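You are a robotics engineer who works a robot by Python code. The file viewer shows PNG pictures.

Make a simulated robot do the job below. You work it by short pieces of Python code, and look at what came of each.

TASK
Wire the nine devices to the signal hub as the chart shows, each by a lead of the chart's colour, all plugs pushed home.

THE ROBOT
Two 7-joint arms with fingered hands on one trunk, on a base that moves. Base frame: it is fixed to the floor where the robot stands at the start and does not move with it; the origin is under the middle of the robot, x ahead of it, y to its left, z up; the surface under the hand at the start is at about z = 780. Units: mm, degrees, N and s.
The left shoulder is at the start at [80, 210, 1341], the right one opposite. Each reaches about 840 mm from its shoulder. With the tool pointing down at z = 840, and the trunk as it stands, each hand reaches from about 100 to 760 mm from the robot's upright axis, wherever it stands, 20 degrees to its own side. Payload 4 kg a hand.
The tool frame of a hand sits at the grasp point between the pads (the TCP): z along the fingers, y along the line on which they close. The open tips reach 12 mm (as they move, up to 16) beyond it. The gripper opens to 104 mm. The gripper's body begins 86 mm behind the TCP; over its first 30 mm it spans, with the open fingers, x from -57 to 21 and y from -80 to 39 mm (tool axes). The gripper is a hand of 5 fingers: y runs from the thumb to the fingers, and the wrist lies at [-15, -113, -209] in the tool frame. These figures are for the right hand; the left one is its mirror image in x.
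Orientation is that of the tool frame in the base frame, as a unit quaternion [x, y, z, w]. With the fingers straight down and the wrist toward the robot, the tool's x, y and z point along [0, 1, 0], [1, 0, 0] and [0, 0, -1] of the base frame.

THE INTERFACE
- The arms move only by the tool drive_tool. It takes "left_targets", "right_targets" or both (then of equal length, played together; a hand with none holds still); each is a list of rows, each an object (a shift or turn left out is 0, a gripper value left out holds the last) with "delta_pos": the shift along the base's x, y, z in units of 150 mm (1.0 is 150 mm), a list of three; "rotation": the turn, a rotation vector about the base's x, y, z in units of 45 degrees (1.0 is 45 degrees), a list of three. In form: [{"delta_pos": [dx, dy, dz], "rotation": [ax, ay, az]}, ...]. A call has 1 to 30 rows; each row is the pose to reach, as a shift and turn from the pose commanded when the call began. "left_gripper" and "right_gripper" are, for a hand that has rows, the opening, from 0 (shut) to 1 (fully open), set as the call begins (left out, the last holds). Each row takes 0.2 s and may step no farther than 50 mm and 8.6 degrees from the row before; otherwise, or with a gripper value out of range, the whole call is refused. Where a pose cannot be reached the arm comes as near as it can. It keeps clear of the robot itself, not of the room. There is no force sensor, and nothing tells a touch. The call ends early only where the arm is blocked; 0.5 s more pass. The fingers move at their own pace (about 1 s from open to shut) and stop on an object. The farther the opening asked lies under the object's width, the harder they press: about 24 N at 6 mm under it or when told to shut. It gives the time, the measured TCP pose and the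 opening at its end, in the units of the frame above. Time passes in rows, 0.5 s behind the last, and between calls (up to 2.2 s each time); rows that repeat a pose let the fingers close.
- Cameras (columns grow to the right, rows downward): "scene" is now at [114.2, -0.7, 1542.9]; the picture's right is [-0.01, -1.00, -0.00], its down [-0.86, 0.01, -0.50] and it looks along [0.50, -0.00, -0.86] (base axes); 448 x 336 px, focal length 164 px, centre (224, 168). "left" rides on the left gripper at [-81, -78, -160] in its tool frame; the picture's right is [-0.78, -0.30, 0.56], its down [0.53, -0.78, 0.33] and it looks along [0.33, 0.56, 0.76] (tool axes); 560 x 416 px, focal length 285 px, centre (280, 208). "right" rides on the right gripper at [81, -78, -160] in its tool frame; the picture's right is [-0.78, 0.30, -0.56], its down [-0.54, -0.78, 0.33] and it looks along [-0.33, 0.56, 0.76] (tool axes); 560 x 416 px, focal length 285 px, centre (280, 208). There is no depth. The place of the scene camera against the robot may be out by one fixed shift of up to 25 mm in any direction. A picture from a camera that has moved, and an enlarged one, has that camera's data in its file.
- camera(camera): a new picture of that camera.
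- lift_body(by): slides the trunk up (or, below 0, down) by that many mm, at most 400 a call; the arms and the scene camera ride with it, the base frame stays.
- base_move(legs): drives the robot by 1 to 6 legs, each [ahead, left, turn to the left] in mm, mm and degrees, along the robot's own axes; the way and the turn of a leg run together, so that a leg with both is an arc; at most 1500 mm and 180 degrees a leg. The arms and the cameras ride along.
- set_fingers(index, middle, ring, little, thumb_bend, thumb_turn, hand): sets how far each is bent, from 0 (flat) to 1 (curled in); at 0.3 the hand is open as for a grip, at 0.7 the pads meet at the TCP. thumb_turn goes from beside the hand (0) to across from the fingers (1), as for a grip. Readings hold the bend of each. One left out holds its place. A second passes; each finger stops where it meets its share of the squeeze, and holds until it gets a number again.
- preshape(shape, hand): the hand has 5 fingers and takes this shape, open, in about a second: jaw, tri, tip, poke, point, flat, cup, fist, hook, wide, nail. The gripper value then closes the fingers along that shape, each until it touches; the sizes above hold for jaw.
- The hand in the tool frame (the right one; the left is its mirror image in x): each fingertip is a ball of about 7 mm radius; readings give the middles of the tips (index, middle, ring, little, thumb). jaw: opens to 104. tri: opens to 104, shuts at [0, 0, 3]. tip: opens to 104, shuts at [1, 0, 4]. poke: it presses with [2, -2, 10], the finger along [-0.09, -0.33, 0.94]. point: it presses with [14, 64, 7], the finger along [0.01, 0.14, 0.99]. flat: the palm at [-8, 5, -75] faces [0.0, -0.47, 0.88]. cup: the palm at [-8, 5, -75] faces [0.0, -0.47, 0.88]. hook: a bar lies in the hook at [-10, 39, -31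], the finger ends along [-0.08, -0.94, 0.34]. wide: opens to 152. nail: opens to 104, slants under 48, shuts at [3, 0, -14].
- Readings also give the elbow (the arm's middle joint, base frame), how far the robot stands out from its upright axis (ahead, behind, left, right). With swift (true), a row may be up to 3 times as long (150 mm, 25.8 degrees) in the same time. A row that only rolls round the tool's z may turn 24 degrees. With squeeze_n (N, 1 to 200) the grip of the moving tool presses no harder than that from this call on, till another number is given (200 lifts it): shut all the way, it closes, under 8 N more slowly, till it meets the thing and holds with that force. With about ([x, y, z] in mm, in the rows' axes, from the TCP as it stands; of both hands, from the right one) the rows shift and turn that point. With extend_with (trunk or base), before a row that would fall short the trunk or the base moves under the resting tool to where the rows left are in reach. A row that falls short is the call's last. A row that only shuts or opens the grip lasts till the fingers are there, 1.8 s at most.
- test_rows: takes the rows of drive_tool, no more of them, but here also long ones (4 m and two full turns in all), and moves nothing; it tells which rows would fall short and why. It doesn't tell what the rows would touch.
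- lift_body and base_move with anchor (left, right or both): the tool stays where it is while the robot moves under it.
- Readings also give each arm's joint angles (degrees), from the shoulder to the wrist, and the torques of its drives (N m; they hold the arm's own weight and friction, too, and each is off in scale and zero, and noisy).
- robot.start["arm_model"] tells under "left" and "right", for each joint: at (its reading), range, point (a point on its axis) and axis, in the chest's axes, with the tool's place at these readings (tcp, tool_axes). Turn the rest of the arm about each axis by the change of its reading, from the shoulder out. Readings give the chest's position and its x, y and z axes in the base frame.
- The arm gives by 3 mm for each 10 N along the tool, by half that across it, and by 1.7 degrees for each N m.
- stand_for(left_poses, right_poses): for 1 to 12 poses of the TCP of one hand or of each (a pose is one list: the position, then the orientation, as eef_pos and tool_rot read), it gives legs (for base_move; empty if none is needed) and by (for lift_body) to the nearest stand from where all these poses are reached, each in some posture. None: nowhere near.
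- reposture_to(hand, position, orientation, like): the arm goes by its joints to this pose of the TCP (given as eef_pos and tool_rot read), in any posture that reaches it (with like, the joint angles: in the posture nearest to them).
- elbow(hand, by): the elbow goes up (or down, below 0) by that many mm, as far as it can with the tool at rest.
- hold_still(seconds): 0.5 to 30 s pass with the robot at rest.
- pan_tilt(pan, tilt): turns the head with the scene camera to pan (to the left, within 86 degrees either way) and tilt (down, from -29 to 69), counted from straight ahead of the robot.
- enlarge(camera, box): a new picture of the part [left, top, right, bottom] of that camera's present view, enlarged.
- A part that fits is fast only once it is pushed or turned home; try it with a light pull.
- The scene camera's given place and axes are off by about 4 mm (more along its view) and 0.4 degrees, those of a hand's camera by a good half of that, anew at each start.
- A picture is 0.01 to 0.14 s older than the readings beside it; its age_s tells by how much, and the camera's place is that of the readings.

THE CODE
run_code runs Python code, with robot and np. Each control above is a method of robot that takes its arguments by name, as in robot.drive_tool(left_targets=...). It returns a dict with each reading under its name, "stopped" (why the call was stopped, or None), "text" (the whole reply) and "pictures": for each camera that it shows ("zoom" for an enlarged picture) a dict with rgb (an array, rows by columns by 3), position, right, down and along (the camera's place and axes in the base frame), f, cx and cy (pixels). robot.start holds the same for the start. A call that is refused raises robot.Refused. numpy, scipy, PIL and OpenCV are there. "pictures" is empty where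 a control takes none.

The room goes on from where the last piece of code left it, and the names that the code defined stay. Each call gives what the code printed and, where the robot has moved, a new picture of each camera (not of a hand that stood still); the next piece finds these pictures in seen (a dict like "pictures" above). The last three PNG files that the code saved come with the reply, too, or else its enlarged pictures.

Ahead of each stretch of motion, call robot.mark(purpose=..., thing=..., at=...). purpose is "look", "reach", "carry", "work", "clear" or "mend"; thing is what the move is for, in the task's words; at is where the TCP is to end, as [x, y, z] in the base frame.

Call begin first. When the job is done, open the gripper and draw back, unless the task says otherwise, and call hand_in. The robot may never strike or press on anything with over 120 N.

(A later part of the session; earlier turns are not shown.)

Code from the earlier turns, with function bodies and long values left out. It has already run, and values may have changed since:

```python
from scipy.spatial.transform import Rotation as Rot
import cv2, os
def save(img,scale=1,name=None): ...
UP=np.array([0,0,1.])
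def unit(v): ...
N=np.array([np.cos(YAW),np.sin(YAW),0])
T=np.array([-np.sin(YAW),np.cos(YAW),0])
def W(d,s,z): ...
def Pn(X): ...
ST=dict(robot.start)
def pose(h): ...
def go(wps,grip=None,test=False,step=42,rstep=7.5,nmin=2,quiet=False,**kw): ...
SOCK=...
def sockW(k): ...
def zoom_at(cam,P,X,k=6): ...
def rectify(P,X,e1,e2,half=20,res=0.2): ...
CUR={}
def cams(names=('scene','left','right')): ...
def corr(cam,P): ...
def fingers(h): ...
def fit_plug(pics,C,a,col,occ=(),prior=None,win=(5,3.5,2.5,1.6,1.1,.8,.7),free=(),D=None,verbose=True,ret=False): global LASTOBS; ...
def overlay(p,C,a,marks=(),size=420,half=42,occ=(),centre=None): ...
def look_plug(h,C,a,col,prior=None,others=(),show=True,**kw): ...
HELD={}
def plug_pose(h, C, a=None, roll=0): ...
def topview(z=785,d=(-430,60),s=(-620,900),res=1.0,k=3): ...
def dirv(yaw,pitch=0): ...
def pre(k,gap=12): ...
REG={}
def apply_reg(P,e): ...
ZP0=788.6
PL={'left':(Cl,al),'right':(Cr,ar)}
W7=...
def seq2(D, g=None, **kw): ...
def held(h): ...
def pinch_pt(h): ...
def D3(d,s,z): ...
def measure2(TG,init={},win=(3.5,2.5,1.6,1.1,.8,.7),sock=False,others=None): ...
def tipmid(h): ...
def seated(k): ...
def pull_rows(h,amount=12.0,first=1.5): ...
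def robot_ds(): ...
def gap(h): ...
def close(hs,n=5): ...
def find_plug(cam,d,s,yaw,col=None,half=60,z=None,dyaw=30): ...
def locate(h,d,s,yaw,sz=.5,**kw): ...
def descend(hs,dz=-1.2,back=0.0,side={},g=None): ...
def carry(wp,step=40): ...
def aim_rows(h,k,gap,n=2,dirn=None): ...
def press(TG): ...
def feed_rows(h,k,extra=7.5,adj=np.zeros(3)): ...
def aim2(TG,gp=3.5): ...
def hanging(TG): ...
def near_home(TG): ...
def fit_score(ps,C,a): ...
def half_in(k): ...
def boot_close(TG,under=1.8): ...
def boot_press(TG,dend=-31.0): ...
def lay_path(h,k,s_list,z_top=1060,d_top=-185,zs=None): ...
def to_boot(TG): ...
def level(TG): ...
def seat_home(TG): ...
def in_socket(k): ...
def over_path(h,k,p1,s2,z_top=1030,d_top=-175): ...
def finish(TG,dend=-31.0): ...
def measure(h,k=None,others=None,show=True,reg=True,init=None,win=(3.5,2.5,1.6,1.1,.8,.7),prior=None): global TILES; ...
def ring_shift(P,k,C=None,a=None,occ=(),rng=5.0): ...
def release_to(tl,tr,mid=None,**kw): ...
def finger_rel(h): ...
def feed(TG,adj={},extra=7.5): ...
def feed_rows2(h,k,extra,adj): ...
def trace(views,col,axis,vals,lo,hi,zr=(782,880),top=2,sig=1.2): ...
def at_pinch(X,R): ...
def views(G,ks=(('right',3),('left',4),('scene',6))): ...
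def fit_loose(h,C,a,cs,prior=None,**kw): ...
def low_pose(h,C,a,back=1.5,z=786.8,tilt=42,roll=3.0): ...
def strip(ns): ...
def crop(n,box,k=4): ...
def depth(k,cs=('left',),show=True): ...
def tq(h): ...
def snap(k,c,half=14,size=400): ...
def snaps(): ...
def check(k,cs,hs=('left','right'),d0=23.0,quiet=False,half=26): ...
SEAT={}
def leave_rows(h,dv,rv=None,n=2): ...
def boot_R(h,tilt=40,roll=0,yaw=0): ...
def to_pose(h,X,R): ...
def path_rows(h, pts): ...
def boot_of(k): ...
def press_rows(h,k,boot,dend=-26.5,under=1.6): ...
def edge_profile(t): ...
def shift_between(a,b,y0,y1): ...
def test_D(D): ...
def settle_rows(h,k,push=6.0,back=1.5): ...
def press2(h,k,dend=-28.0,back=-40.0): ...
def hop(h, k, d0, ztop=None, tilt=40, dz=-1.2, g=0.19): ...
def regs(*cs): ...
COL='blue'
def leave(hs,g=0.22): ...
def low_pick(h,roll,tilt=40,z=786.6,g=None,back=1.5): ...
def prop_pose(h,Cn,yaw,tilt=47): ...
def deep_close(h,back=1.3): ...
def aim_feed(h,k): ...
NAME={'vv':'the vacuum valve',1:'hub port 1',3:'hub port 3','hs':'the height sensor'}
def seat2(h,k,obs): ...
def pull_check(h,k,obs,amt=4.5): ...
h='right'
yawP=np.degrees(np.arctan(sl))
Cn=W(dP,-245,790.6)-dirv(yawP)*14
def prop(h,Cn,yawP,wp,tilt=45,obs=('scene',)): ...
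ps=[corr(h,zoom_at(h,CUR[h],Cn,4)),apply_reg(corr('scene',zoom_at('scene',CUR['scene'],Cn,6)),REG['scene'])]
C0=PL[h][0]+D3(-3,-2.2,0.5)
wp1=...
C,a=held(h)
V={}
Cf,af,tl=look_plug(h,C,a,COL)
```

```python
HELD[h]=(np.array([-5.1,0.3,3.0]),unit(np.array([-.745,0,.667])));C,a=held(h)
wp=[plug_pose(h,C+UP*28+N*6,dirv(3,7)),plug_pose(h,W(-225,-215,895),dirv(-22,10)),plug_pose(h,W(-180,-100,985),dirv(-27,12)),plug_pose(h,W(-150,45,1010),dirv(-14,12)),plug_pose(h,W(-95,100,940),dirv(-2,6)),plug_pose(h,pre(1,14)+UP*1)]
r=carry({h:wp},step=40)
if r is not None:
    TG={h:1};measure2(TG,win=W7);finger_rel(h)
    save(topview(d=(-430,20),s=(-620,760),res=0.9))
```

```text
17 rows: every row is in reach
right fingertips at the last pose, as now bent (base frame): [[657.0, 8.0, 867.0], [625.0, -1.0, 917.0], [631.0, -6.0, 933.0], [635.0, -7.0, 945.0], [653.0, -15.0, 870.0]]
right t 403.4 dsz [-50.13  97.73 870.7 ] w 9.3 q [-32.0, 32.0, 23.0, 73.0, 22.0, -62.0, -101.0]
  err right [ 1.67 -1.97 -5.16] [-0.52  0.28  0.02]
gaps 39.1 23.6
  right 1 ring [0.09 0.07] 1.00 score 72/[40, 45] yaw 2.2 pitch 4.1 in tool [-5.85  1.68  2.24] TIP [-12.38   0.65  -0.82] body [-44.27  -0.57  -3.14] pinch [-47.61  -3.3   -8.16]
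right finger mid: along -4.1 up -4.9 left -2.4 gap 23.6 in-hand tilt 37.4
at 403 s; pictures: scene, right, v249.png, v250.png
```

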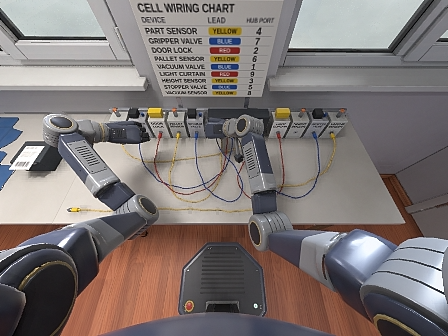

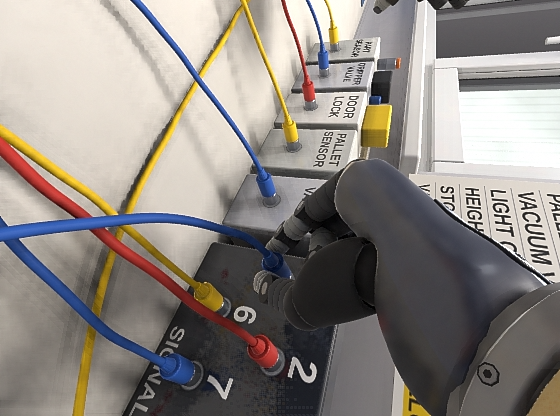

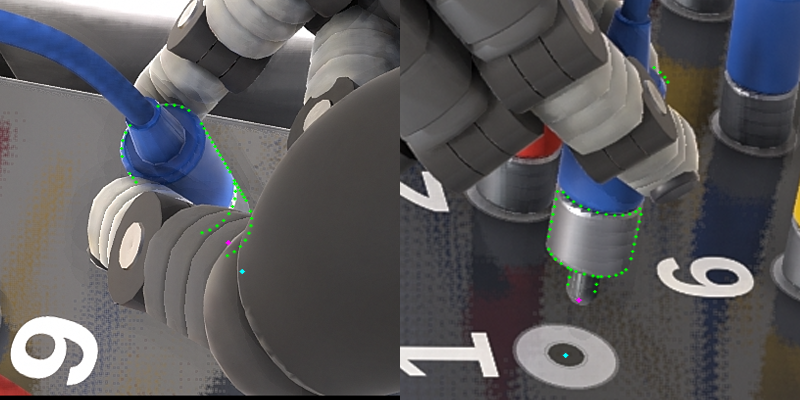

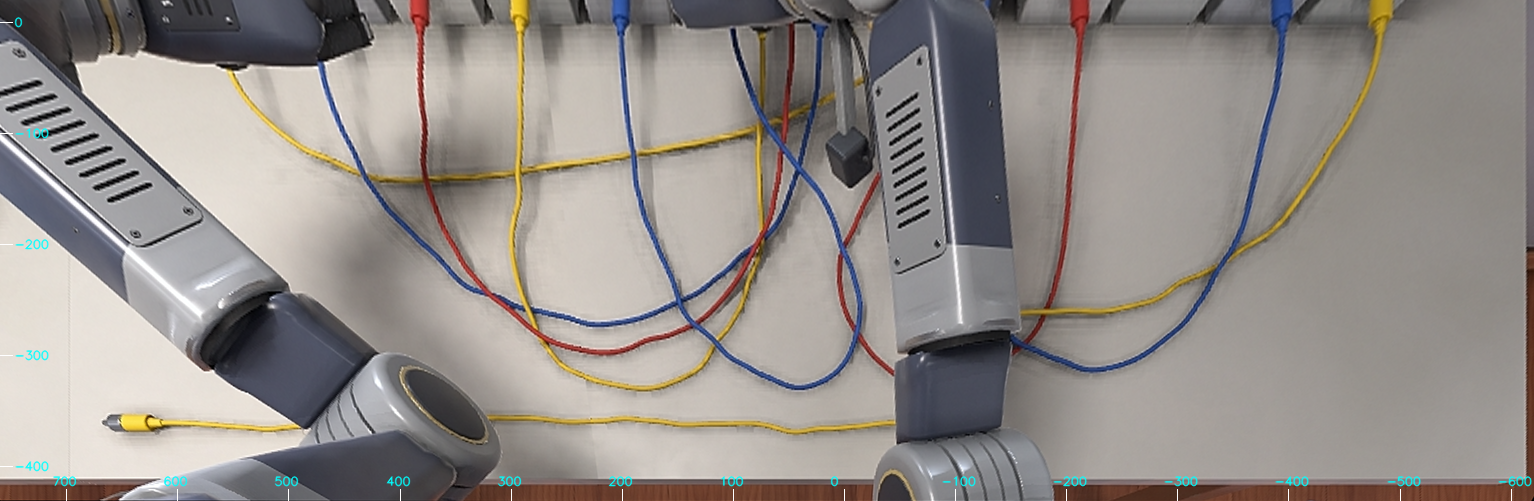

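```python
def aim_feed2(h,k,extra=7.5):
    TG={h:k}
    robot.mark(purpose='work',thing=f'{COL} plug into {NAME[k]}',at=(sockW(k)-N*27).tolist())
    seq2({h:aim_rows(h,k,3.0,dirn=dirv(0,1))});measure2(TG);finger_rel(h)
    Ch,ah=held(h);e=Pn(Ch+ah*32)-Pn(sockW(k))
    if not(np.hypot(e[1],e[2])<4.2 and e[0]<-0.8 and gap(h)>20.5): print('aim off');return False
    ok=feed(TG,extra=extra);print('fed',ok);return ok
ok=aim_feed2(h,1)
```

```text
right t 404.3 asked [9.1 0.8 2.9] moved [ 8.01 -0.11  3.8 ] tq [0.98, 17.98, -0.93, 6.78, 0.54, 0.64, 0.16] [1.4, 11.0, 4.3] [-0.8, -12.6, 3.1]
  right 1 ring [ 0.35 -0.13] 1.00 score 73/[43, 43] yaw 1.5 pitch 0.1 in tool [-6.23  1.95  1.52] TIP [-4.26  0.21  1.22] body [-36.25  -0.64   1.17] pinch [-39.79  -3.51  -4.48]
right finger mid: along -3.9 up -5.8 left -2.6 gap 23.6 in-hand tilt 38.5
right t 405.9 asked [17.26 -0.53 -1.58] moved [13.69  1.76 -4.7 ] tq [3.39, 24.12, 0.07, 8.62, 0.35, 2.25, -0.38] [1.4, 9.4, 3.9] [2.1, -12.3, 1.7]
  right 1 ring [-0.47 -1.22] 0.99 score 58/[35, 32] yaw 0.0 pitch 4.3 in tool [-3.11  0.32 -1.81] TIP [ 4.8  -0.27 -0.51] body [-27.11  -0.3   -2.89] pinch [-26.12  -1.74  -9.2 ]
right finger mid: along -1.5 up -6.5 left -1.8 gap 21.7 in-hand tilt 34.0
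fed True
at 406 s; pictures: scene, right, v251.png, v252.png
```

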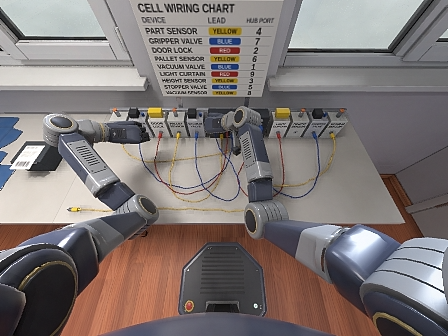

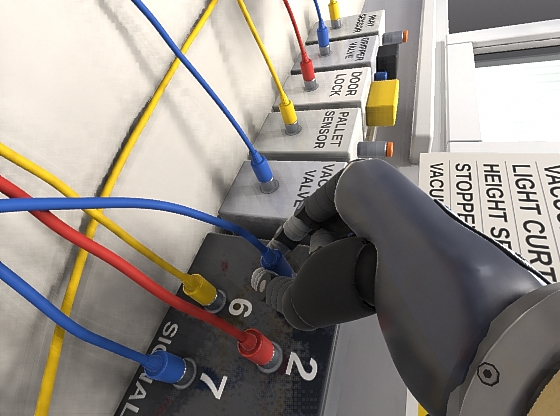

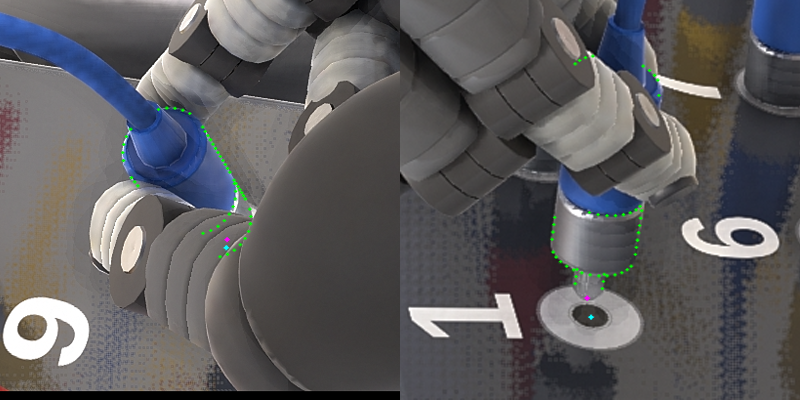

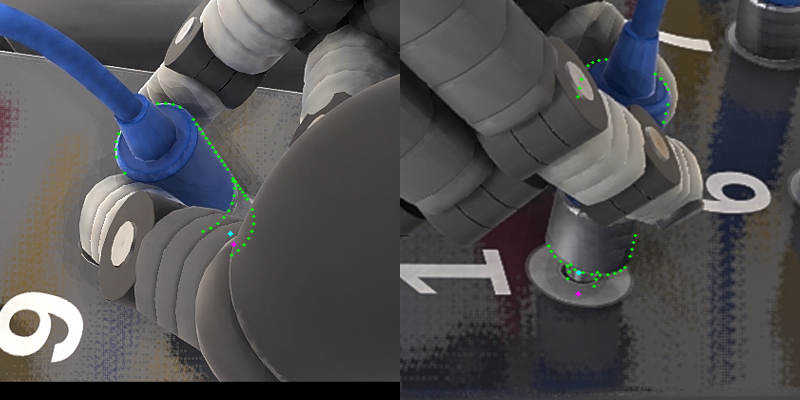

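```python
ok=seat2(h,1,'left')
```

```text
right t 407.0 asked [-23.77   4.04   0.86] moved [-19.4    3.24   3.  ] tq [0.64, 18.29, -0.93, 6.38, 0.59, 0.63, 0.09] [0.5, 16.9, 4.5] [1.6, -17.9, 2.5]
  right 1 ring [1.86 0.38] 1.00 score 58/[21, 48] yaw 1.4 pitch 1.8 in tool [-17.76  -2.83  11.07] TIP [ 4.79 -0.23  0.3 ] body [-27.19  -0.99  -0.7 ] pinch [-45.5    1.5   -6.18]
right t 408.5 asked [-0.67 -1.5   5.58] moved [-0.68 -1.52  6.6 ] tq [-0.4, 17.95, -0.82, 6.36, 0.76, 0.47, 0.08] [2.9, 6.3, 4.3] [-0.7, -9.9, 2.5]
  right 1 ring [1.59 0.6 ] 1.00 score 60/[12, 59] yaw -0.5 pitch -1.6 in tool [-14.54   0.11  14.88] TIP [ 4.11  0.07 -0.03] body [-27.88   0.33   0.88] pinch [-46.18  -0.03   0.42]
finger offset [ 0.68 -0.51 -1.  ]
right t 410.8 asked [ 6.18  0.02 -1.46] moved [ 5.7   0.45 -1.9 ] tq [-0.32, 17.91, -1.06, 6.87, 0.83, 0.5, 0.11] [1.1, 5.2, 5.4] [0.4, -11.5, 3.4]
1  l:1.00 body [-22.75   0.24   1.36] n [56]
[-40.5    0.44  -1.49] 16.7
at 411 s; pictures: scene, right, v253.png, v254.png, v255.png
```

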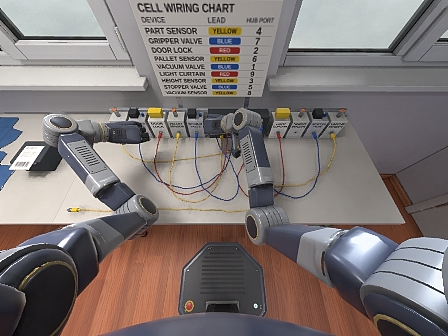

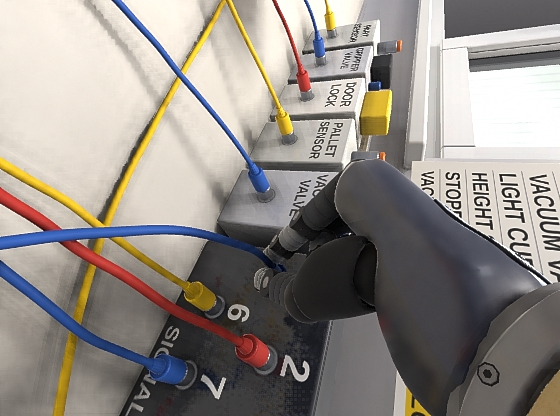

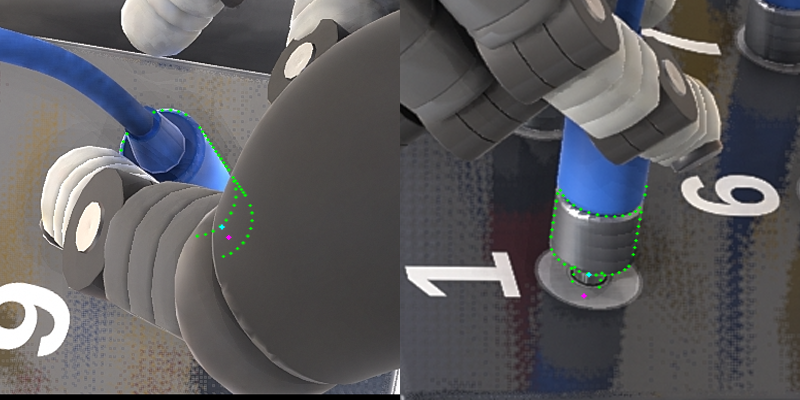

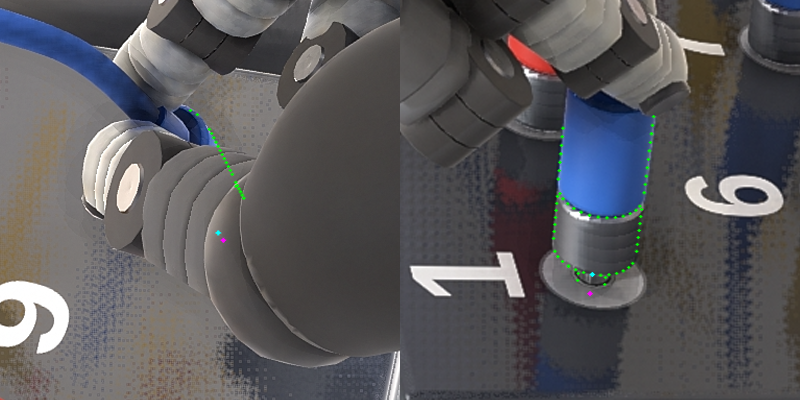

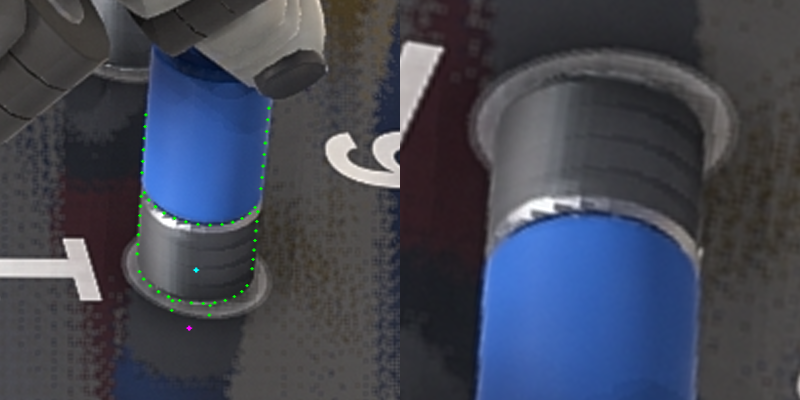

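```python
def pull_check(h,k,obs,amt=3.0):
    d0=(SEAT[k][0]-sockW(k))@N
    seq2({h:([-N*amt*.6,-N*amt],None)});regs(obs);check(k,[obs]);d1=(SEAT[k][0]-sockW(k))@N
    e=SEAT[k][0]-sockW(k);lat=-UP*(e@UP)*0.9
    if d1<-22.95: P=[N*(amt+3)+lat*.6,N*(amt+9)+lat,N*(amt+13)+lat,N*(amt+13)+lat,N*(amt+6)+lat,N*(amt+.5)+lat*.8]
    else: P=[N*(amt+3)+lat*.5,N*(amt+.5)+lat*.5]
    seq2({h:(P,None)});regs();tl=check(k,[obs]);save(np.hstack(tl+[snap(k,obs)[:400,:400]]));print('pull moved it',round(d0-d1,2),gap(h))
pull_check(h,1,'left')
```

```text
right t 411.7 asked [-3.  0.  0.] moved [-1.93 -0.6   0.  ] tq [-0.67, 17.28, -1.32, 6.62, 0.88, 0.06, 0.21] [1.0, 5.6, 4.2] [-1.3, -10.4, 3.0]
1  l:1.00 body [-22.97   0.3    1.98] n [60]
right t 413.4 asked [ 3.5  -0.   -1.43] moved [ 3.18  0.38 -1.7 ] tq [-1.03, 19.01, -1.49, 7.33, 0.92, 0.58, 0.04] [3.9, 1.9, 4.6] [1.9, -9.1, 4.6]
1  l:0.99 body [-22.82   0.28   2.04] n [59]
pull moved it 0.22 11.0
at 414 s; pictures: scene, v256.png
```

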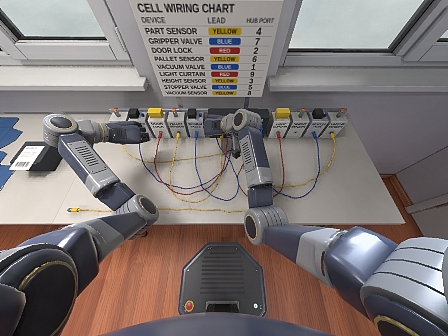

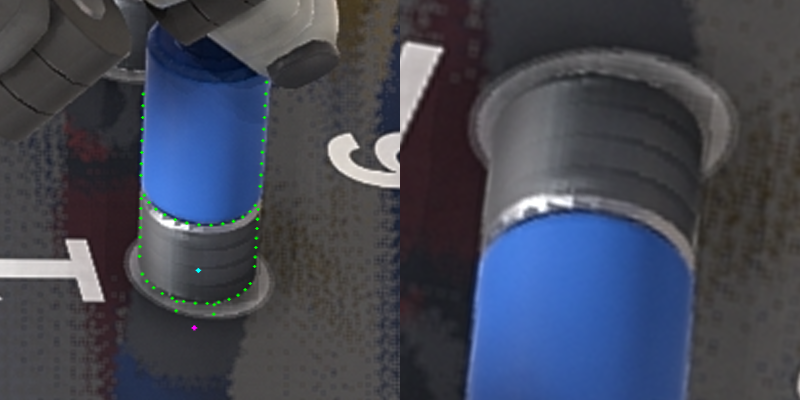

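```python
COL='yellow';print(robot_ds(),ST.get('chest'))
def q7(p,R): return [float(x) for x in p]+[float(x) for x in Rot.from_matrix(R).as_quat()]
pk=low_pose('right',W(-360,-103,ZP0),dirv(-90),z=787.6,tilt=40,roll=0)
pl=low_pose('left',W(-355,380,ZP0),dirv(88),z=787.6,tilt=40,roll=0)
hsP=at_pinch(sockW('hs')-N*20,boot_R('right',40));p3=at_pinch(sockW(3)-N*20,boot_R('left',40))
r=robot.stand_for(right_poses=[q7(*pk),q7(*hsP)],left_poses=[q7(*pl),q7(*p3)]);print(r['text'] if 'text' in r else r)
for dd,ds in((0,0),(-40,0),(-70,0),(-40,60),(-70,-60)):
    sh=-(N*dd+T*ds);print(dd,ds,end=': ')
    wp={'right':[at_pinch(W(-120,40,930),boot_R('right',40,0,-15)),(at_pinch(W(-230,-60,920),boot_R('right',40,0,-55))[0]+sh*.5,boot_R('right',40,0,-55)),(pk[0]+sh+UP*60,pk[1]),(pk[0]+sh,pk[1])]}
    t=go(wp,test=True)
```

```text
[-661.94   67.31] None
legs: [[75.0, -75.0, 0.0]]
by: 0.0
0 0: 15 rows: every row is in reach
right fingertips at the last pose, as now bent (base frame): [[322.0, -154.0, 786.0], [321.0, -122.0, 841.0], [317.0, -129.0, 856.0], [315.0, -134.0, 868.0], [310.0, -153.0, 787.0]]
-40 0: 15 rows: every row is in reach
right fingertips at the last pose, as now bent (base frame): [[361.0, -160.0, 786.0], [361.0, -128.0, 841.0], [357.0, -135.0, 856.0], [355.0, -140.0, 868.0], [349.0, -159.0, 787.0]]
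-70 0: 15 rows: every row is in reach
right fingertips at the last pose, as now bent (base frame): [[391.0, -164.0, 786.0], [391.0, -132.0, 841.0], [386.0, -139.0, 856.0], [385.0, -145.0, 868.0], [379.0, -163.0, 787.0]]
-40 60: 15 rows: every row is in reach
right fingertips at the last pose, as now bent (base frame): [[352.0, -219.0, 786.0], [352.0, -187.0, 841.0], [348.0, -194.0, 856.0], [346.0, -200.0, 868.0], [340.0, -218.0, 787.0]]
-70 -60: 15 rows: every row is in reach
right fingertips at the last pose, as now bent (base frame): [[400.0, -105.0, 786.0], [400.0, -73.0, 841.0], [395.0, -80.0, 856.0], [394.0, -85.0, 868.0], [388.0, -104.0, 787.0]]
at 414 s; pictures: scene
```

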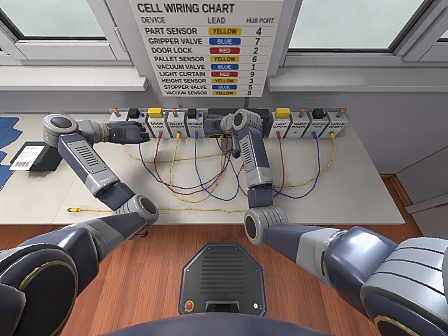

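```python
robot.mark(purpose='reach',thing='yellow lead for the height sensor (right plug)',at=pk[0].tolist())
regs('right')
leave(['right'],0.23)
Rl=boot_R('left',40,0,0)
wp={'right':[at_pinch(W(-85,85,920),boot_R('right',40,0,-8)),at_pinch(W(-160,15,935),boot_R('right',40,0,-32)),at_pinch(W(-275,-70,905),boot_R('right',40,0,-68)),(pk[0]+UP*60,pk[1])],
    'left':[at_pinch(W(-112,375,914),Rl),at_pinch(W(-114,330,920),Rl),at_pinch(W(-116,230,925),Rl),at_pinch(W(-118,160,925),Rl)]}
t=go(wp,test=True)
if 'every row' in t['text']:
    go(wp)
    tl=locate('right',-360,-103,-90,half=24);regs('left','scene');tl+=[cv2.resize(x,(420,420)) for x in check(1,['left','scene'])];save(np.hstack(tl))
    save(topview(d=(-430,20),s=(-620,760),res=0.9))
```

```text
right t 415.8 asked [-9. -0. 16.] moved [-9.07 -1.57 15.8 ] tq [0.3, 18.04, -0.7, 5.99, 0.65, 0.6, 0.06] [0.3, 18.8, 4.2] [-0.2, -20.7, 2.5]
13 rows: every row is in reach
left fingertips at the last pose, as now bent (base frame): [[593.0, 47.0, 926.0], [570.0, 74.0, 971.0], [579.0, 76.0, 987.0], [583.0, 76.0, 1000.0], [599.0, 86.0, 927.0]]
right fingertips at the last pose, as now bent (base frame): [[338.0, -156.0, 848.0], [319.0, -127.0, 893.0], [314.0, -133.0, 910.0], [313.0, -137.0, 921.0], [299.0, -150.0, 848.0]]
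right t 419.5 dsz [-360.05  -96.99  852.2 ] w 25.7 q [-67.0, -13.0, 9.0, 117.0, -52.0, -106.0, 31.0]
left t 419.5 dsz [-121.73  157.31  929.6 ] w 25.8 q [-18.0, 22.0, 21.0, 99.0, 32.0, -85.0, -101.0]
  err right [-1.05  2.07  1.69] [ 0.18 -0.25 -0.14]
  err left [-1.28 -1.69  1.69] [ 0.02  0.   -0.2 ]
found 0.93 [-360.  -101.   788.6]
fit n [69] rms 0.40 C [-359.57 -102.06  788.22] yaw -89.6 pitch -0.1 sd [0.15 0.56 0.4  0.14 0.15] {}
  in tool [37.04  0.24 52.42] axis [-0.768, 0.009, 0.641] tips [ 0.3 18.8  4.2] [ -0.2 -20.7   2.5]
1  l:0.99 s:0.99 body [-22.83   0.46   0.97] n [65, 74]
at 420 s; pictures: scene, right, left, v257.png, v258.png
```

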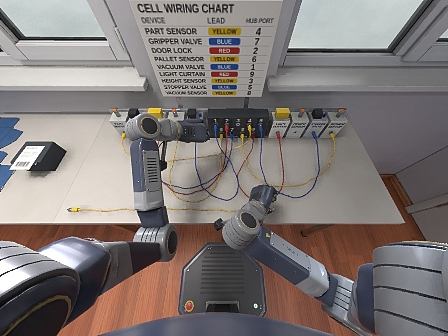

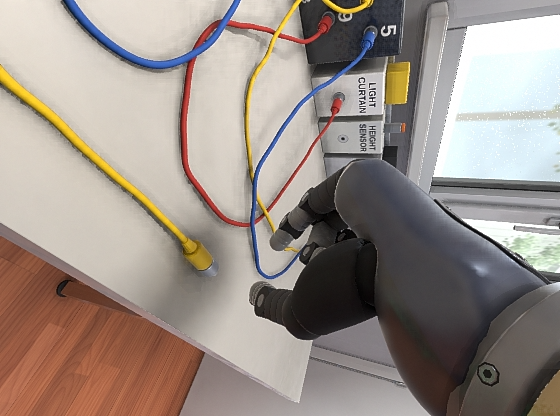

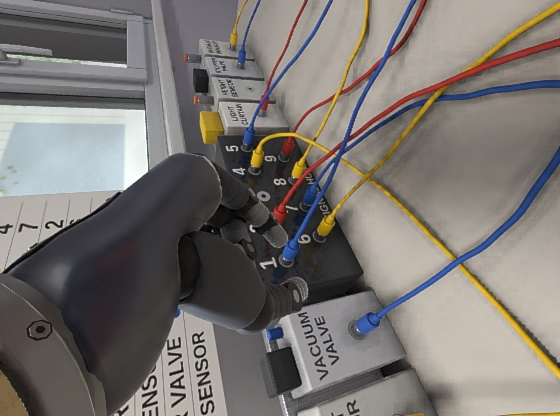

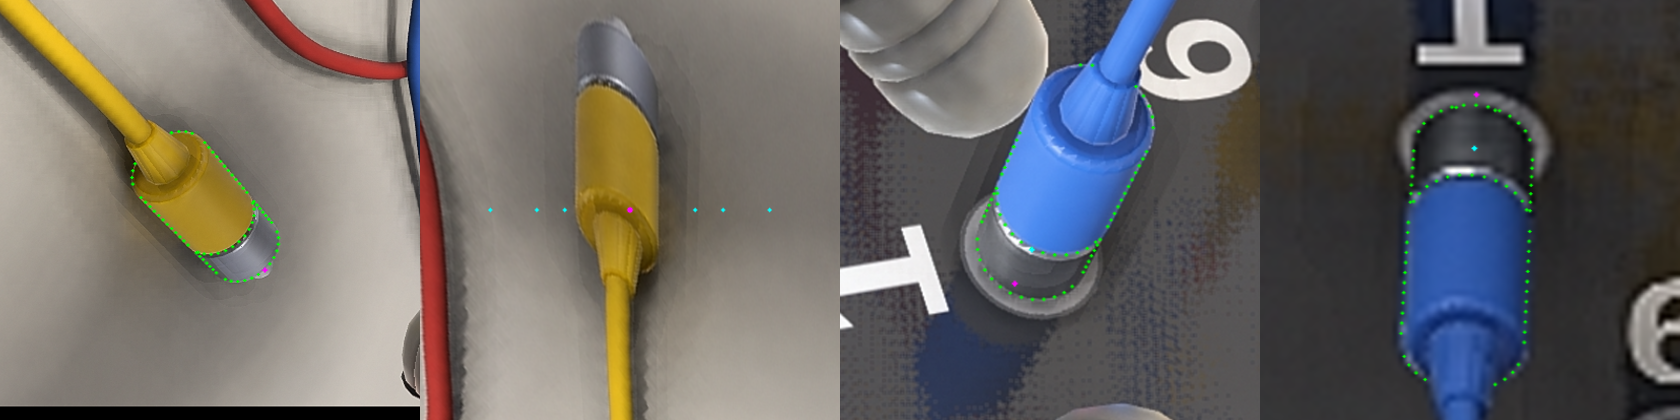

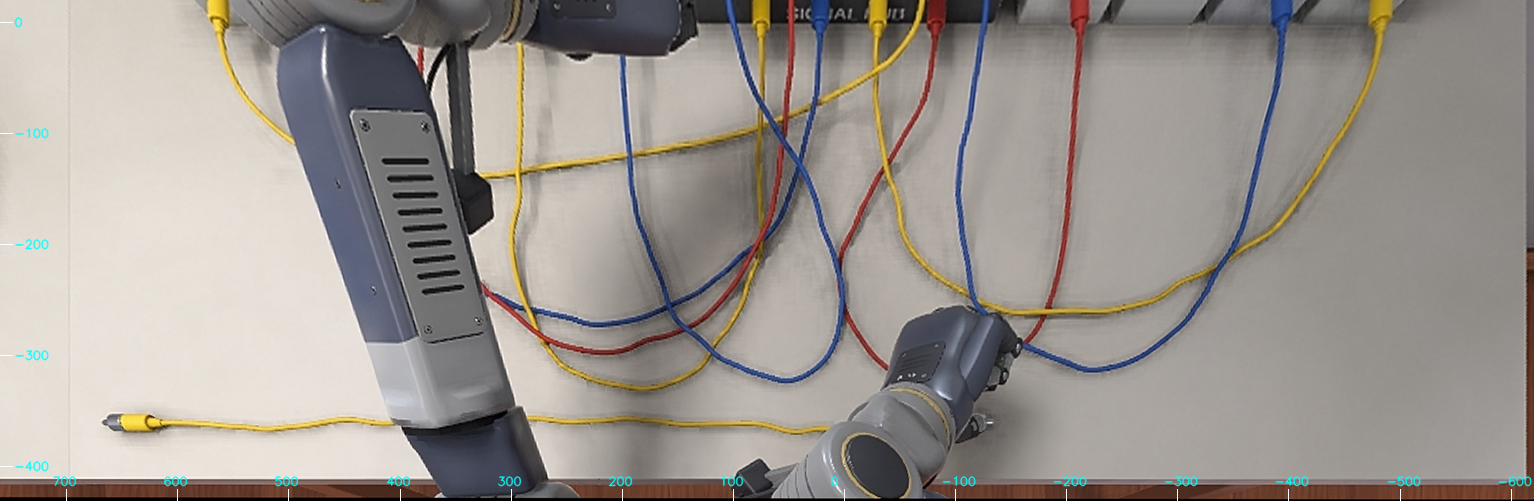

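```python
regs('left','right','scene');h='right'
VW=views(W(-200,-200,785),(('right',3),('left',4),('scene',6)));VW={c:v for c,v in VW.items() if v is not None};print(list(VW))
o=trace(VW,'red','d',[-150,-170,-190,-210,-230],-230,-170,(781,815),top=1)
C,a=PL[h];pk=low_pose(h,C,a,z=787.6,tilt=40,roll=0)
sP=o[-210][0][0];sl=(o[-230][0][0]-o[-190][0][0])/40;yawP=-90-np.degrees(np.arctan(sl));yawP=max(yawP,-95);print(sP,yawP)
Cn=W(-210,sP,790.6)-dirv(yawP)*14;pp=prop_pose(h,Cn,yawP,tilt=45)
w=[pk,(pk[0]+UP*25,pk[1]),at_pinch(W(-300,-135,870),boot_R(h,48,0,-85)),at_pinch(W(-228,-178,860),boot_R(h,48,0,-88)),(pp[0]+UP*22,pp[1]),pp,(pp[0]+UP*25,pp[1]),at_pinch(W(-170,-240,850),boot_R(h,45,0,-50)),at_pinch(W(-100,-272,845),boot_R(h,42,0,-10)),at_pinch(pre('hs',13),boot_R(h,40)),hsP]
t=go({h:w},test=True)
```

```text
['right', 'scene']
red d -150 [(np.float64(-194.3), np.float64(803.8), [1.0, 1.0])]
red d -170 [(np.float64(-195.0), np.float64(798.4), [1.0, 1.0])]
red d -190 [(np.float64(-194.9), np.float64(794.0), [1.0, 1.0])]
red d -210 [(np.float64(-193.9), np.float64(789.7), [1.0, 1.0])]
red d -230 [(np.float64(-190.2), np.float64(787.5), [1.0, 1.0])]
-193.9 -95
24 rows: every row is in reach
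right fingertips at the last pose, as now bent (base frame): [[632.0, -360.0, 825.0], [602.0, -379.0, 869.0], [608.0, -384.0, 887.0], [613.0, -385.0, 898.0], [625.0, -399.0, 825.0]]
at 420 s; pictures: scene, 3414_zoom.png, 3418_zoom.png, 3419_zoom.png
```

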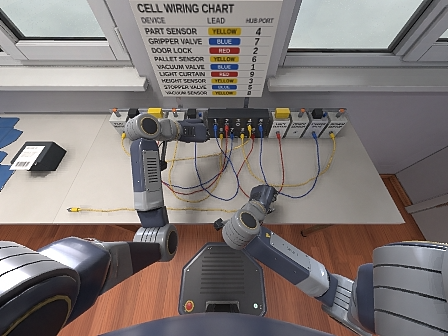

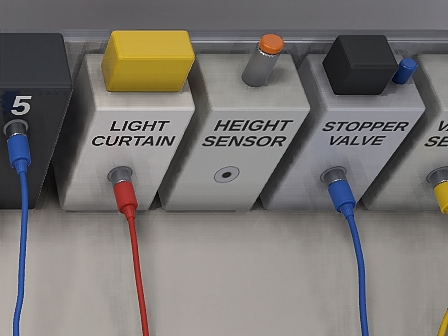

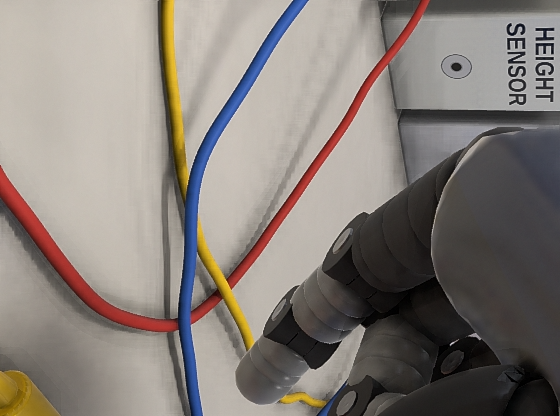

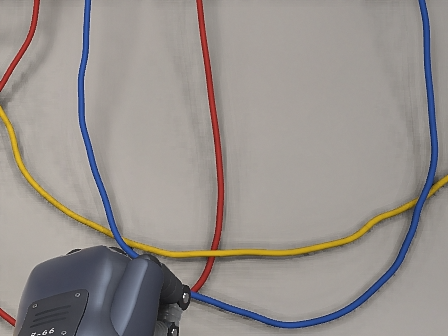

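```python
low_pick(h,roll=0,z=787.6)
if 21<gap(h)<27:
    yawP=-94;Cn=W(-220,-192.2,790.8)-dirv(yawP)*13;C,a=held(h)
    robot.mark(purpose='carry',thing='yellow lead to the height sensor',at=pre('hs',13).tolist())
    prop(h,Cn,yawP,[plug_pose(h,C+UP*24+N*3-T*5,dirv(-89,4)),plug_pose(h,W(-305,-140,868),dirv(-80,12)),plug_pose(h,W(-232,-180,858),dirv(-88,10))],tilt=44)
```

```text
right t 420.6 dsz [-356.76  -98.72  790.4 ] w 25.6 q [-66.0, -16.0, 7.0, 106.0, -50.0, -98.0, 40.0]
  err right [ 1.84 -0.6  -0.11] [-0.51 -0.22 -0.07]
fit n [54] rms 0.46 C [-358.84 -101.99  787.79] yaw -88.7 pitch -0.4 sd [0.34 1.14 0.46 0.22 0.22] {}
  in tool [-0.79 -2.11  4.1 ] axis [-0.756, 0.017, 0.654] tips [ 0.3 18.8  4.2] [ -0.4 -19.7   3.5]
pinch-plug [ 1.11  0.8  -0.28]
right t 421.9 dsz [-355.65  -97.34  789.9 ] w 5.7 q [-66.0, -16.0, 7.0, 106.0, -51.0, -97.0, 41.0]
fit n [38] rms 0.35 C [-352.41 -102.09  787.74] yaw -88.6 pitch -0.4 sd [0.51 1.5  0.62 0.35 0.32] {}
  in tool [-2.21  3.2   4.76] axis [-0.756, 0.018, 0.654] tips [ 0.6 13.7  5. ] [ -0.1 -10.1   2.8]
  gap 23.8
[array([-341.9 , -100.04,  785.81]), array([-365.72,  -99.29,  787.76])]
8 rows: every row is in reach
right fingertips at the last pose, as now bent (base frame): [[458.0, -256.0, 790.0], [449.0, -221.0, 835.0], [443.0, -227.0, 852.0], [442.0, -230.0, 865.0], [435.0, -249.0, 792.0]]
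right t 424.2 dsz [-218.29 -177.24  794.9 ] w 5.2 q [-51.0, 1.0, 30.0, 93.0, -52.0, -74.0, 16.0]
  err right [-0.49 -2.07  0.17] [0.23 0.17 0.06]
gaps 39.1 24.6
right t 426.1 asked [ 0.49  2.07 -5.17] moved [-0.35  2.98 -4.  ] tq [-0.68, 6.68, -0.05, 4.58, 0.0, 0.27, 0.21] [0.3, 18.2, 2.7] [-0.8, -17.9, 2.5]
fit n [68] rms 0.55 C [-215.84 -183.44  792.41] yaw -92.3 pitch -3.4 sd [0.28 1.32 0.39 0.24 0.16] {}
[-3.99  6.62 -4.25]
at 426 s; pictures: scene, right, v259.png, v260.png
```

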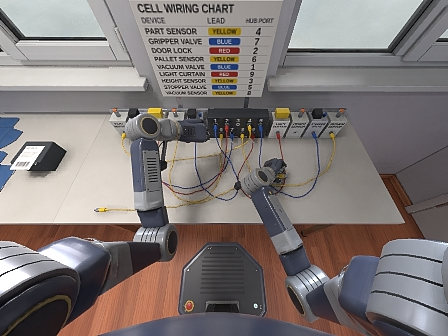

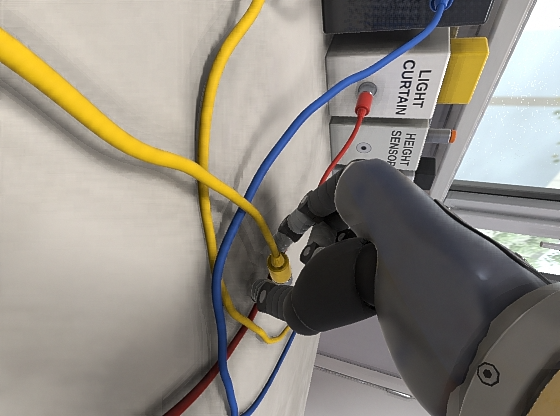

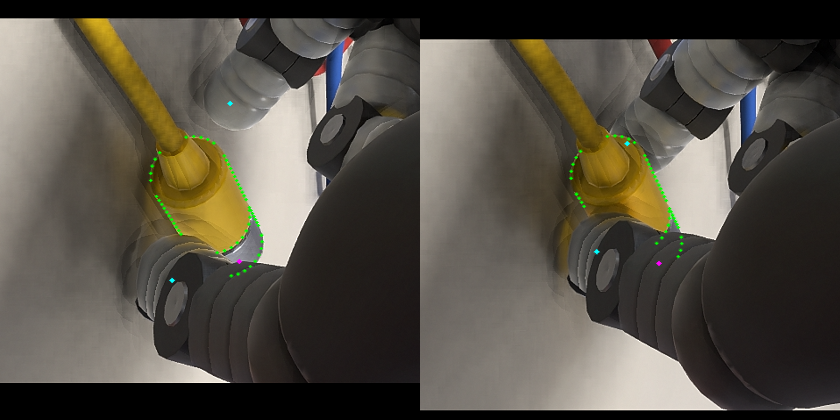

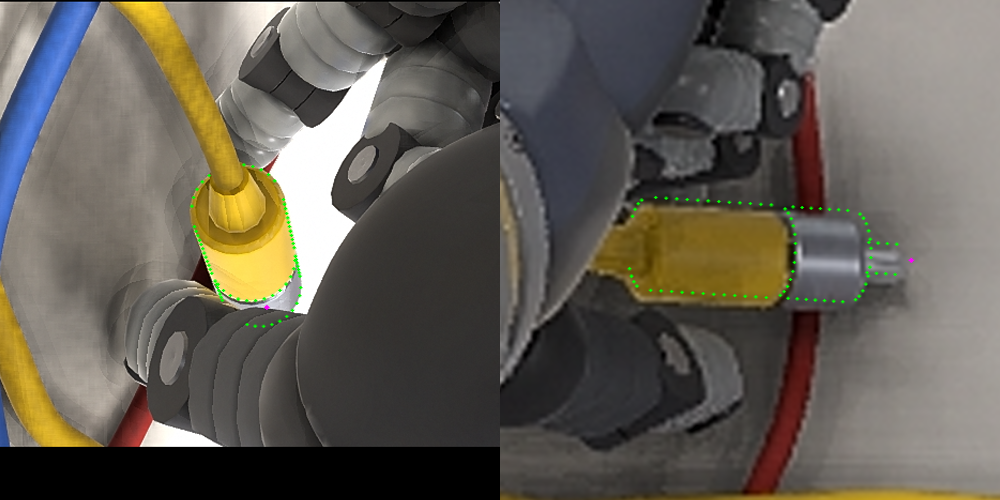

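```python
cams([h,'scene']);ps=[corr(h,zoom_at(h,CUR[h],Cn,4)),apply_reg(corr('scene',zoom_at('scene',CUR['scene'],Cn,6)),REG['scene'])]
C,a=fit_plug(ps,PL[h][0]+D3(-1,1,0.5),PL[h][1],COL,occ=fingers(h),win=(2.5,1.6,1.1,.8,.7));print(Pn(pinch_pt(h))-Pn(C))
if np.linalg.norm(C-PL[h][0])<4: PL[h]=(C,a)
deep_close(h,back=2.5)
HELD[h]=(HELD[h][0],unit(np.array([HELD[h][1][0],0,HELD[h][1][2]])));print(HELD[h])
if 20.5<gap(h)<27:
    C,a=held(h)
    wp=[plug_pose(h,C+UP*26+N*4-T*8,dirv(-88,2)),plug_pose(h,W(-178,-238,868),dirv(-52,9)),plug_pose(h,W(-105,-272,858),dirv(-12,6)),plug_pose(h,pre('hs',14)+UP*2)]
    r=carry({h:wp},step=38)
    if r is not None:
        TG={h:'hs'};measure2(TG,win=W7);finger_rel(h)
```

```text
fit n [66, 80] rms 0.57 C [-216.88 -181.5   793.04] yaw -92.7 pitch -4.0 sd [0.09 0.19 0.1  0.15 0.12] {}
[-2.95  4.68 -4.87]
right t 427.4 asked [ 3.07 -2.18  0.3 ] moved [ 4.19 -0.99  1.5 ] tq [0.48, 4.41, 0.62, 4.28, 0.07, -0.1, 0.09] [1.7, 11.7, 3.6] [0.0, -9.3, 2.6]
gap 21.0
(array([-5.06,  1.5 ,  3.98]), array([-0.67,  0.  ,  0.74]))
14 rows: every row is in reach
right fingertips at the last pose, as now bent (base frame): [[598.0, -365.0, 820.0], [562.0, -375.0, 865.0], [566.0, -379.0, 882.0], [569.0, -381.0, 894.0], [594.0, -387.0, 822.0]]
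right t 432.6 dsz [ -54.73 -278.67  823.4 ] w 8.8 q [25.0, 36.0, 15.0, 54.0, 48.0, -83.0, -149.0]
  err right [-2.38  0.39 -3.55] [-0.39  0.46  0.23]
gaps 39.1 22.299999999999997
  right hs ring [0.47 0.14] 0.84 score 66/[22, 54] yaw -3.2 pitch 0.7 in tool [-7.09 -0.13  3.21] TIP [-15.63  -2.97   0.8 ] body [-47.58  -1.18   0.42] pinch [-51.92  -2.12  -5.2 ]
right finger mid: along -5.6 up -5.4 left 0.3 gap 22.3 in-hand tilt 46.8
at 433 s; pictures: scene, right, v261.png
```

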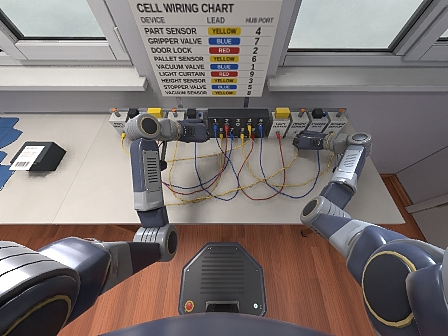

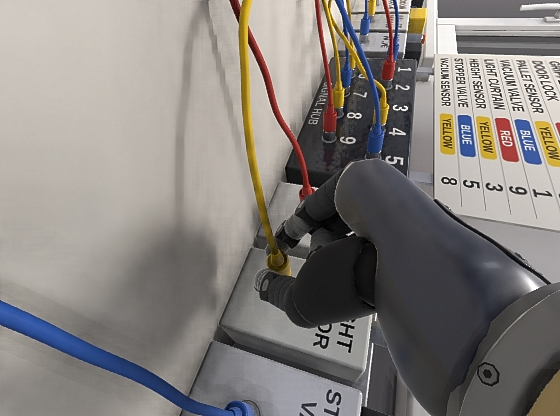

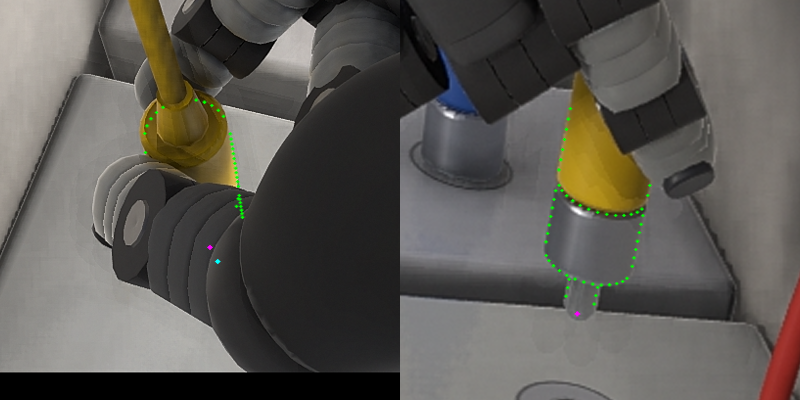

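```python
k='hs';robot.mark(purpose='work',thing='yellow plug into the height sensor',at=(sockW(k)-N*27).tolist())
seq2({h:aim_rows(h,k,3.5,dirn=dirv(0,1))});measure2(TG,win=W7);finger_rel(h)
```

```text
right t 433.6 asked [12.11  0.78 -1.02] moved [12.7  -0.41 -0.2 ] tq [0.54, 18.24, 0.74, 6.56, 1.03, -0.06, 0.1] [1.7, 11.7, 3.6] [-0.4, -10.6, 2.1]
  right hs ring [0.44 0.23] 0.78 score 71/[34, 51] yaw 3.7 pitch 0.4 in tool [-6.37  2.2   1.88] TIP [-4.56  3.07  0.84] body [-36.49   1.     0.61] pinch [-39.15  -2.38  -5.38]
right finger mid: along -4.0 up -5.8 left -1.6 gap 22.3 in-hand tilt 47.5
at 434 s; pictures: scene, right, v262.png
```

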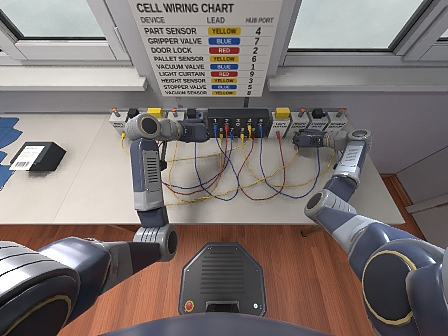

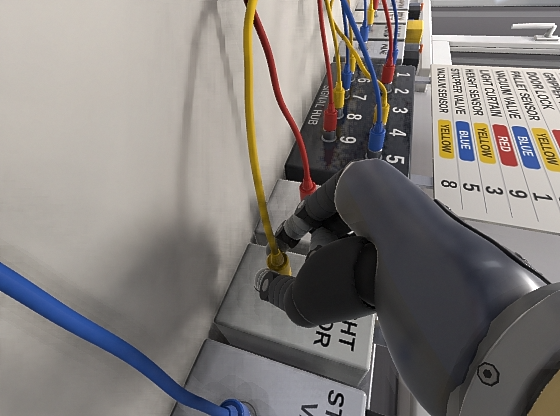

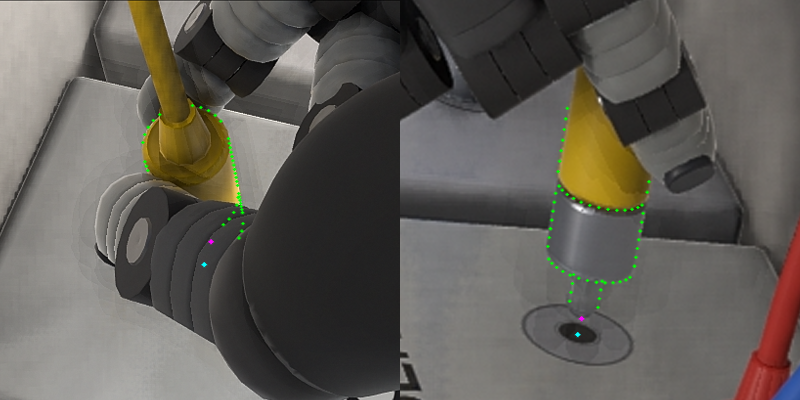

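```python
measure2(TG,win=W7,others=['scene']);finger_rel(h)
```

```text
right hs ring [0.46 0.19] 0.76 no ring 0.50 score 82/[35, 49, 34] yaw 2.2 pitch 1.1 in tool [-6.18  2.46  1.9 ] TIP [-4.64  2.48  1.06] body [-36.61   1.25   0.46] pinch [-39.15  -2.38  -5.38]
right finger mid: along -3.9 up -5.6 left -2.0 gap 22.3 in-hand tilt 46.9
at 434 s; pictures: v263.png
```

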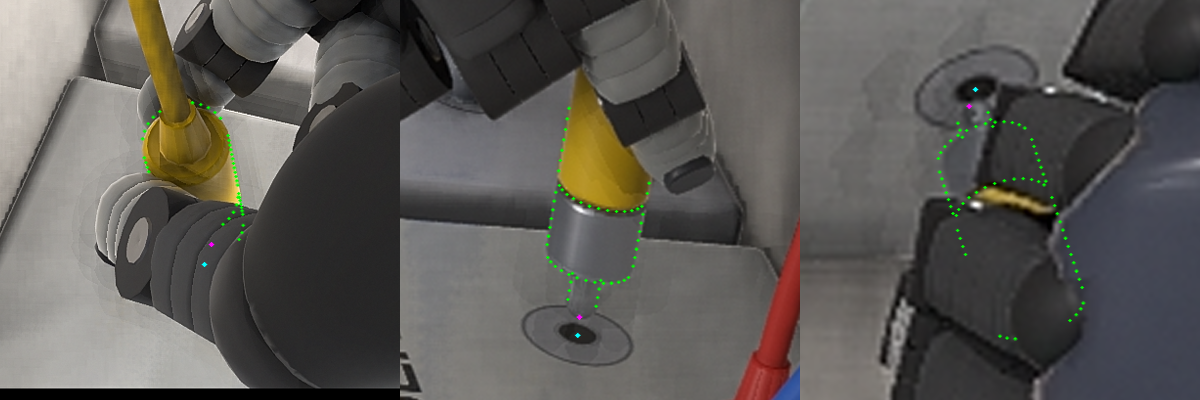

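```python
C,a=held(h);tip=C+a*32
p=apply_reg(corr('scene',zoom_at('scene',CUR['scene'],tip,6)),REG['scene'])
sh,sc=ring_shift(p,k,C,a,fingers(h),rng=2.0);print(sh,sc)
z0=sockW(k)[2]+1.0
im=rectify(p,W(-10,SOCK[k][0],z0),-T,-N,(16,18),0.04).copy();H_,W_=im.shape[:2]
cv2.line(im,(W_//2,0),(W_//2,H_),(0,255,255),1)
for s in(-7.25,-2.4,2.4,7.25): u=int(W_/2+s/0.04);cv2.line(im,(u,H_-60),(u,H_),(255,0,255),1);cv2.line(im,(u,200),(u,230),(255,0,255),1)
im2=rectify(p,sockW(k),-T,-UP,(16,18),0.04).copy();cv2.circle(im2,(W_//2,H_//2),int(9.55/.04),(0,255,255),1);cv2.circle(im2,(W_//2,H_//2),int(2.7/.04),(0,255,255),1)
save(np.hstack([im,im2[:H_]]))
```

```text
[-0.03 -0.19 -0.04] 0.51719034
at 434 s; pictures: v264.png
```

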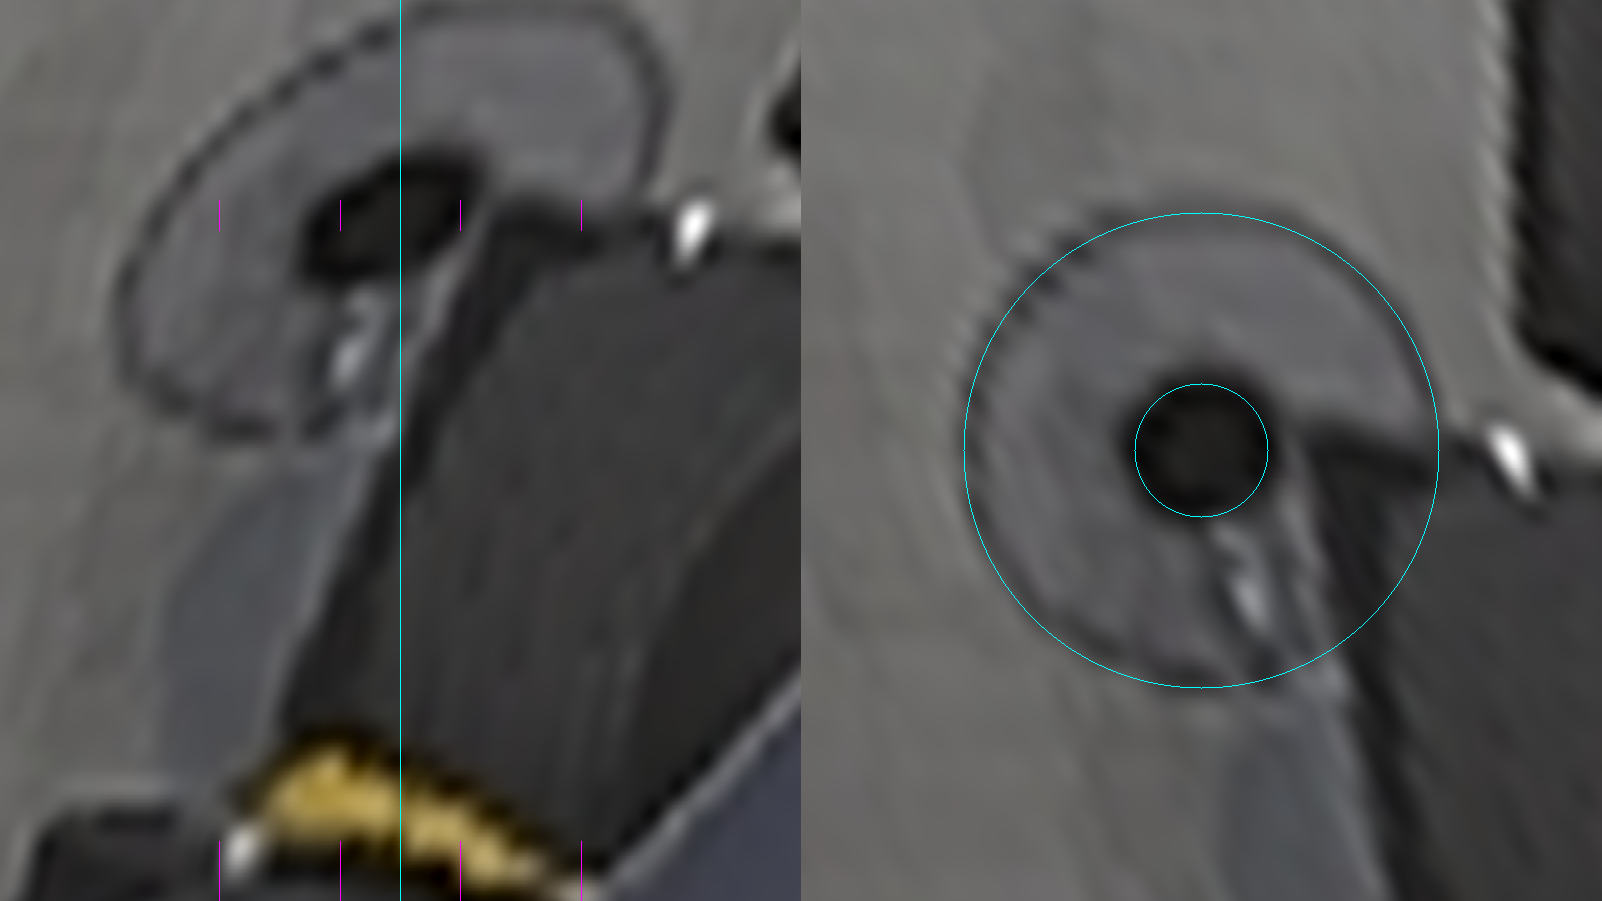

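```python
ok=feed(TG,adj={h:T*0.8},extra=7.5);print('fed',ok)
```

```text
right t 435.4 asked [17.64 -1.69 -0.98] moved [17.9  -1.34 -2.3 ] tq [0.48, 19.49, 0.46, 5.99, 1.0, -0.03, 0.0] [2.0, 6.6, 3.2] [1.3, -6.1, 1.3]
  right hs ring [ 0.14 -0.14] 0.76 score 48/[39, 17] yaw 25.7 pitch -18.0 in tool [ -4.61   5.3  -11.2 ] TIP [-2.2  15.4  -4.13] body [-29.63   2.2    5.75] pinch [-21.25  -3.73  -7.68]
right finger mid: along 7.4 up -11.9 left -7.0 gap 12.7 in-hand tilt 59.0
fed False
at 435 s; pictures: scene, right, v265.png
```

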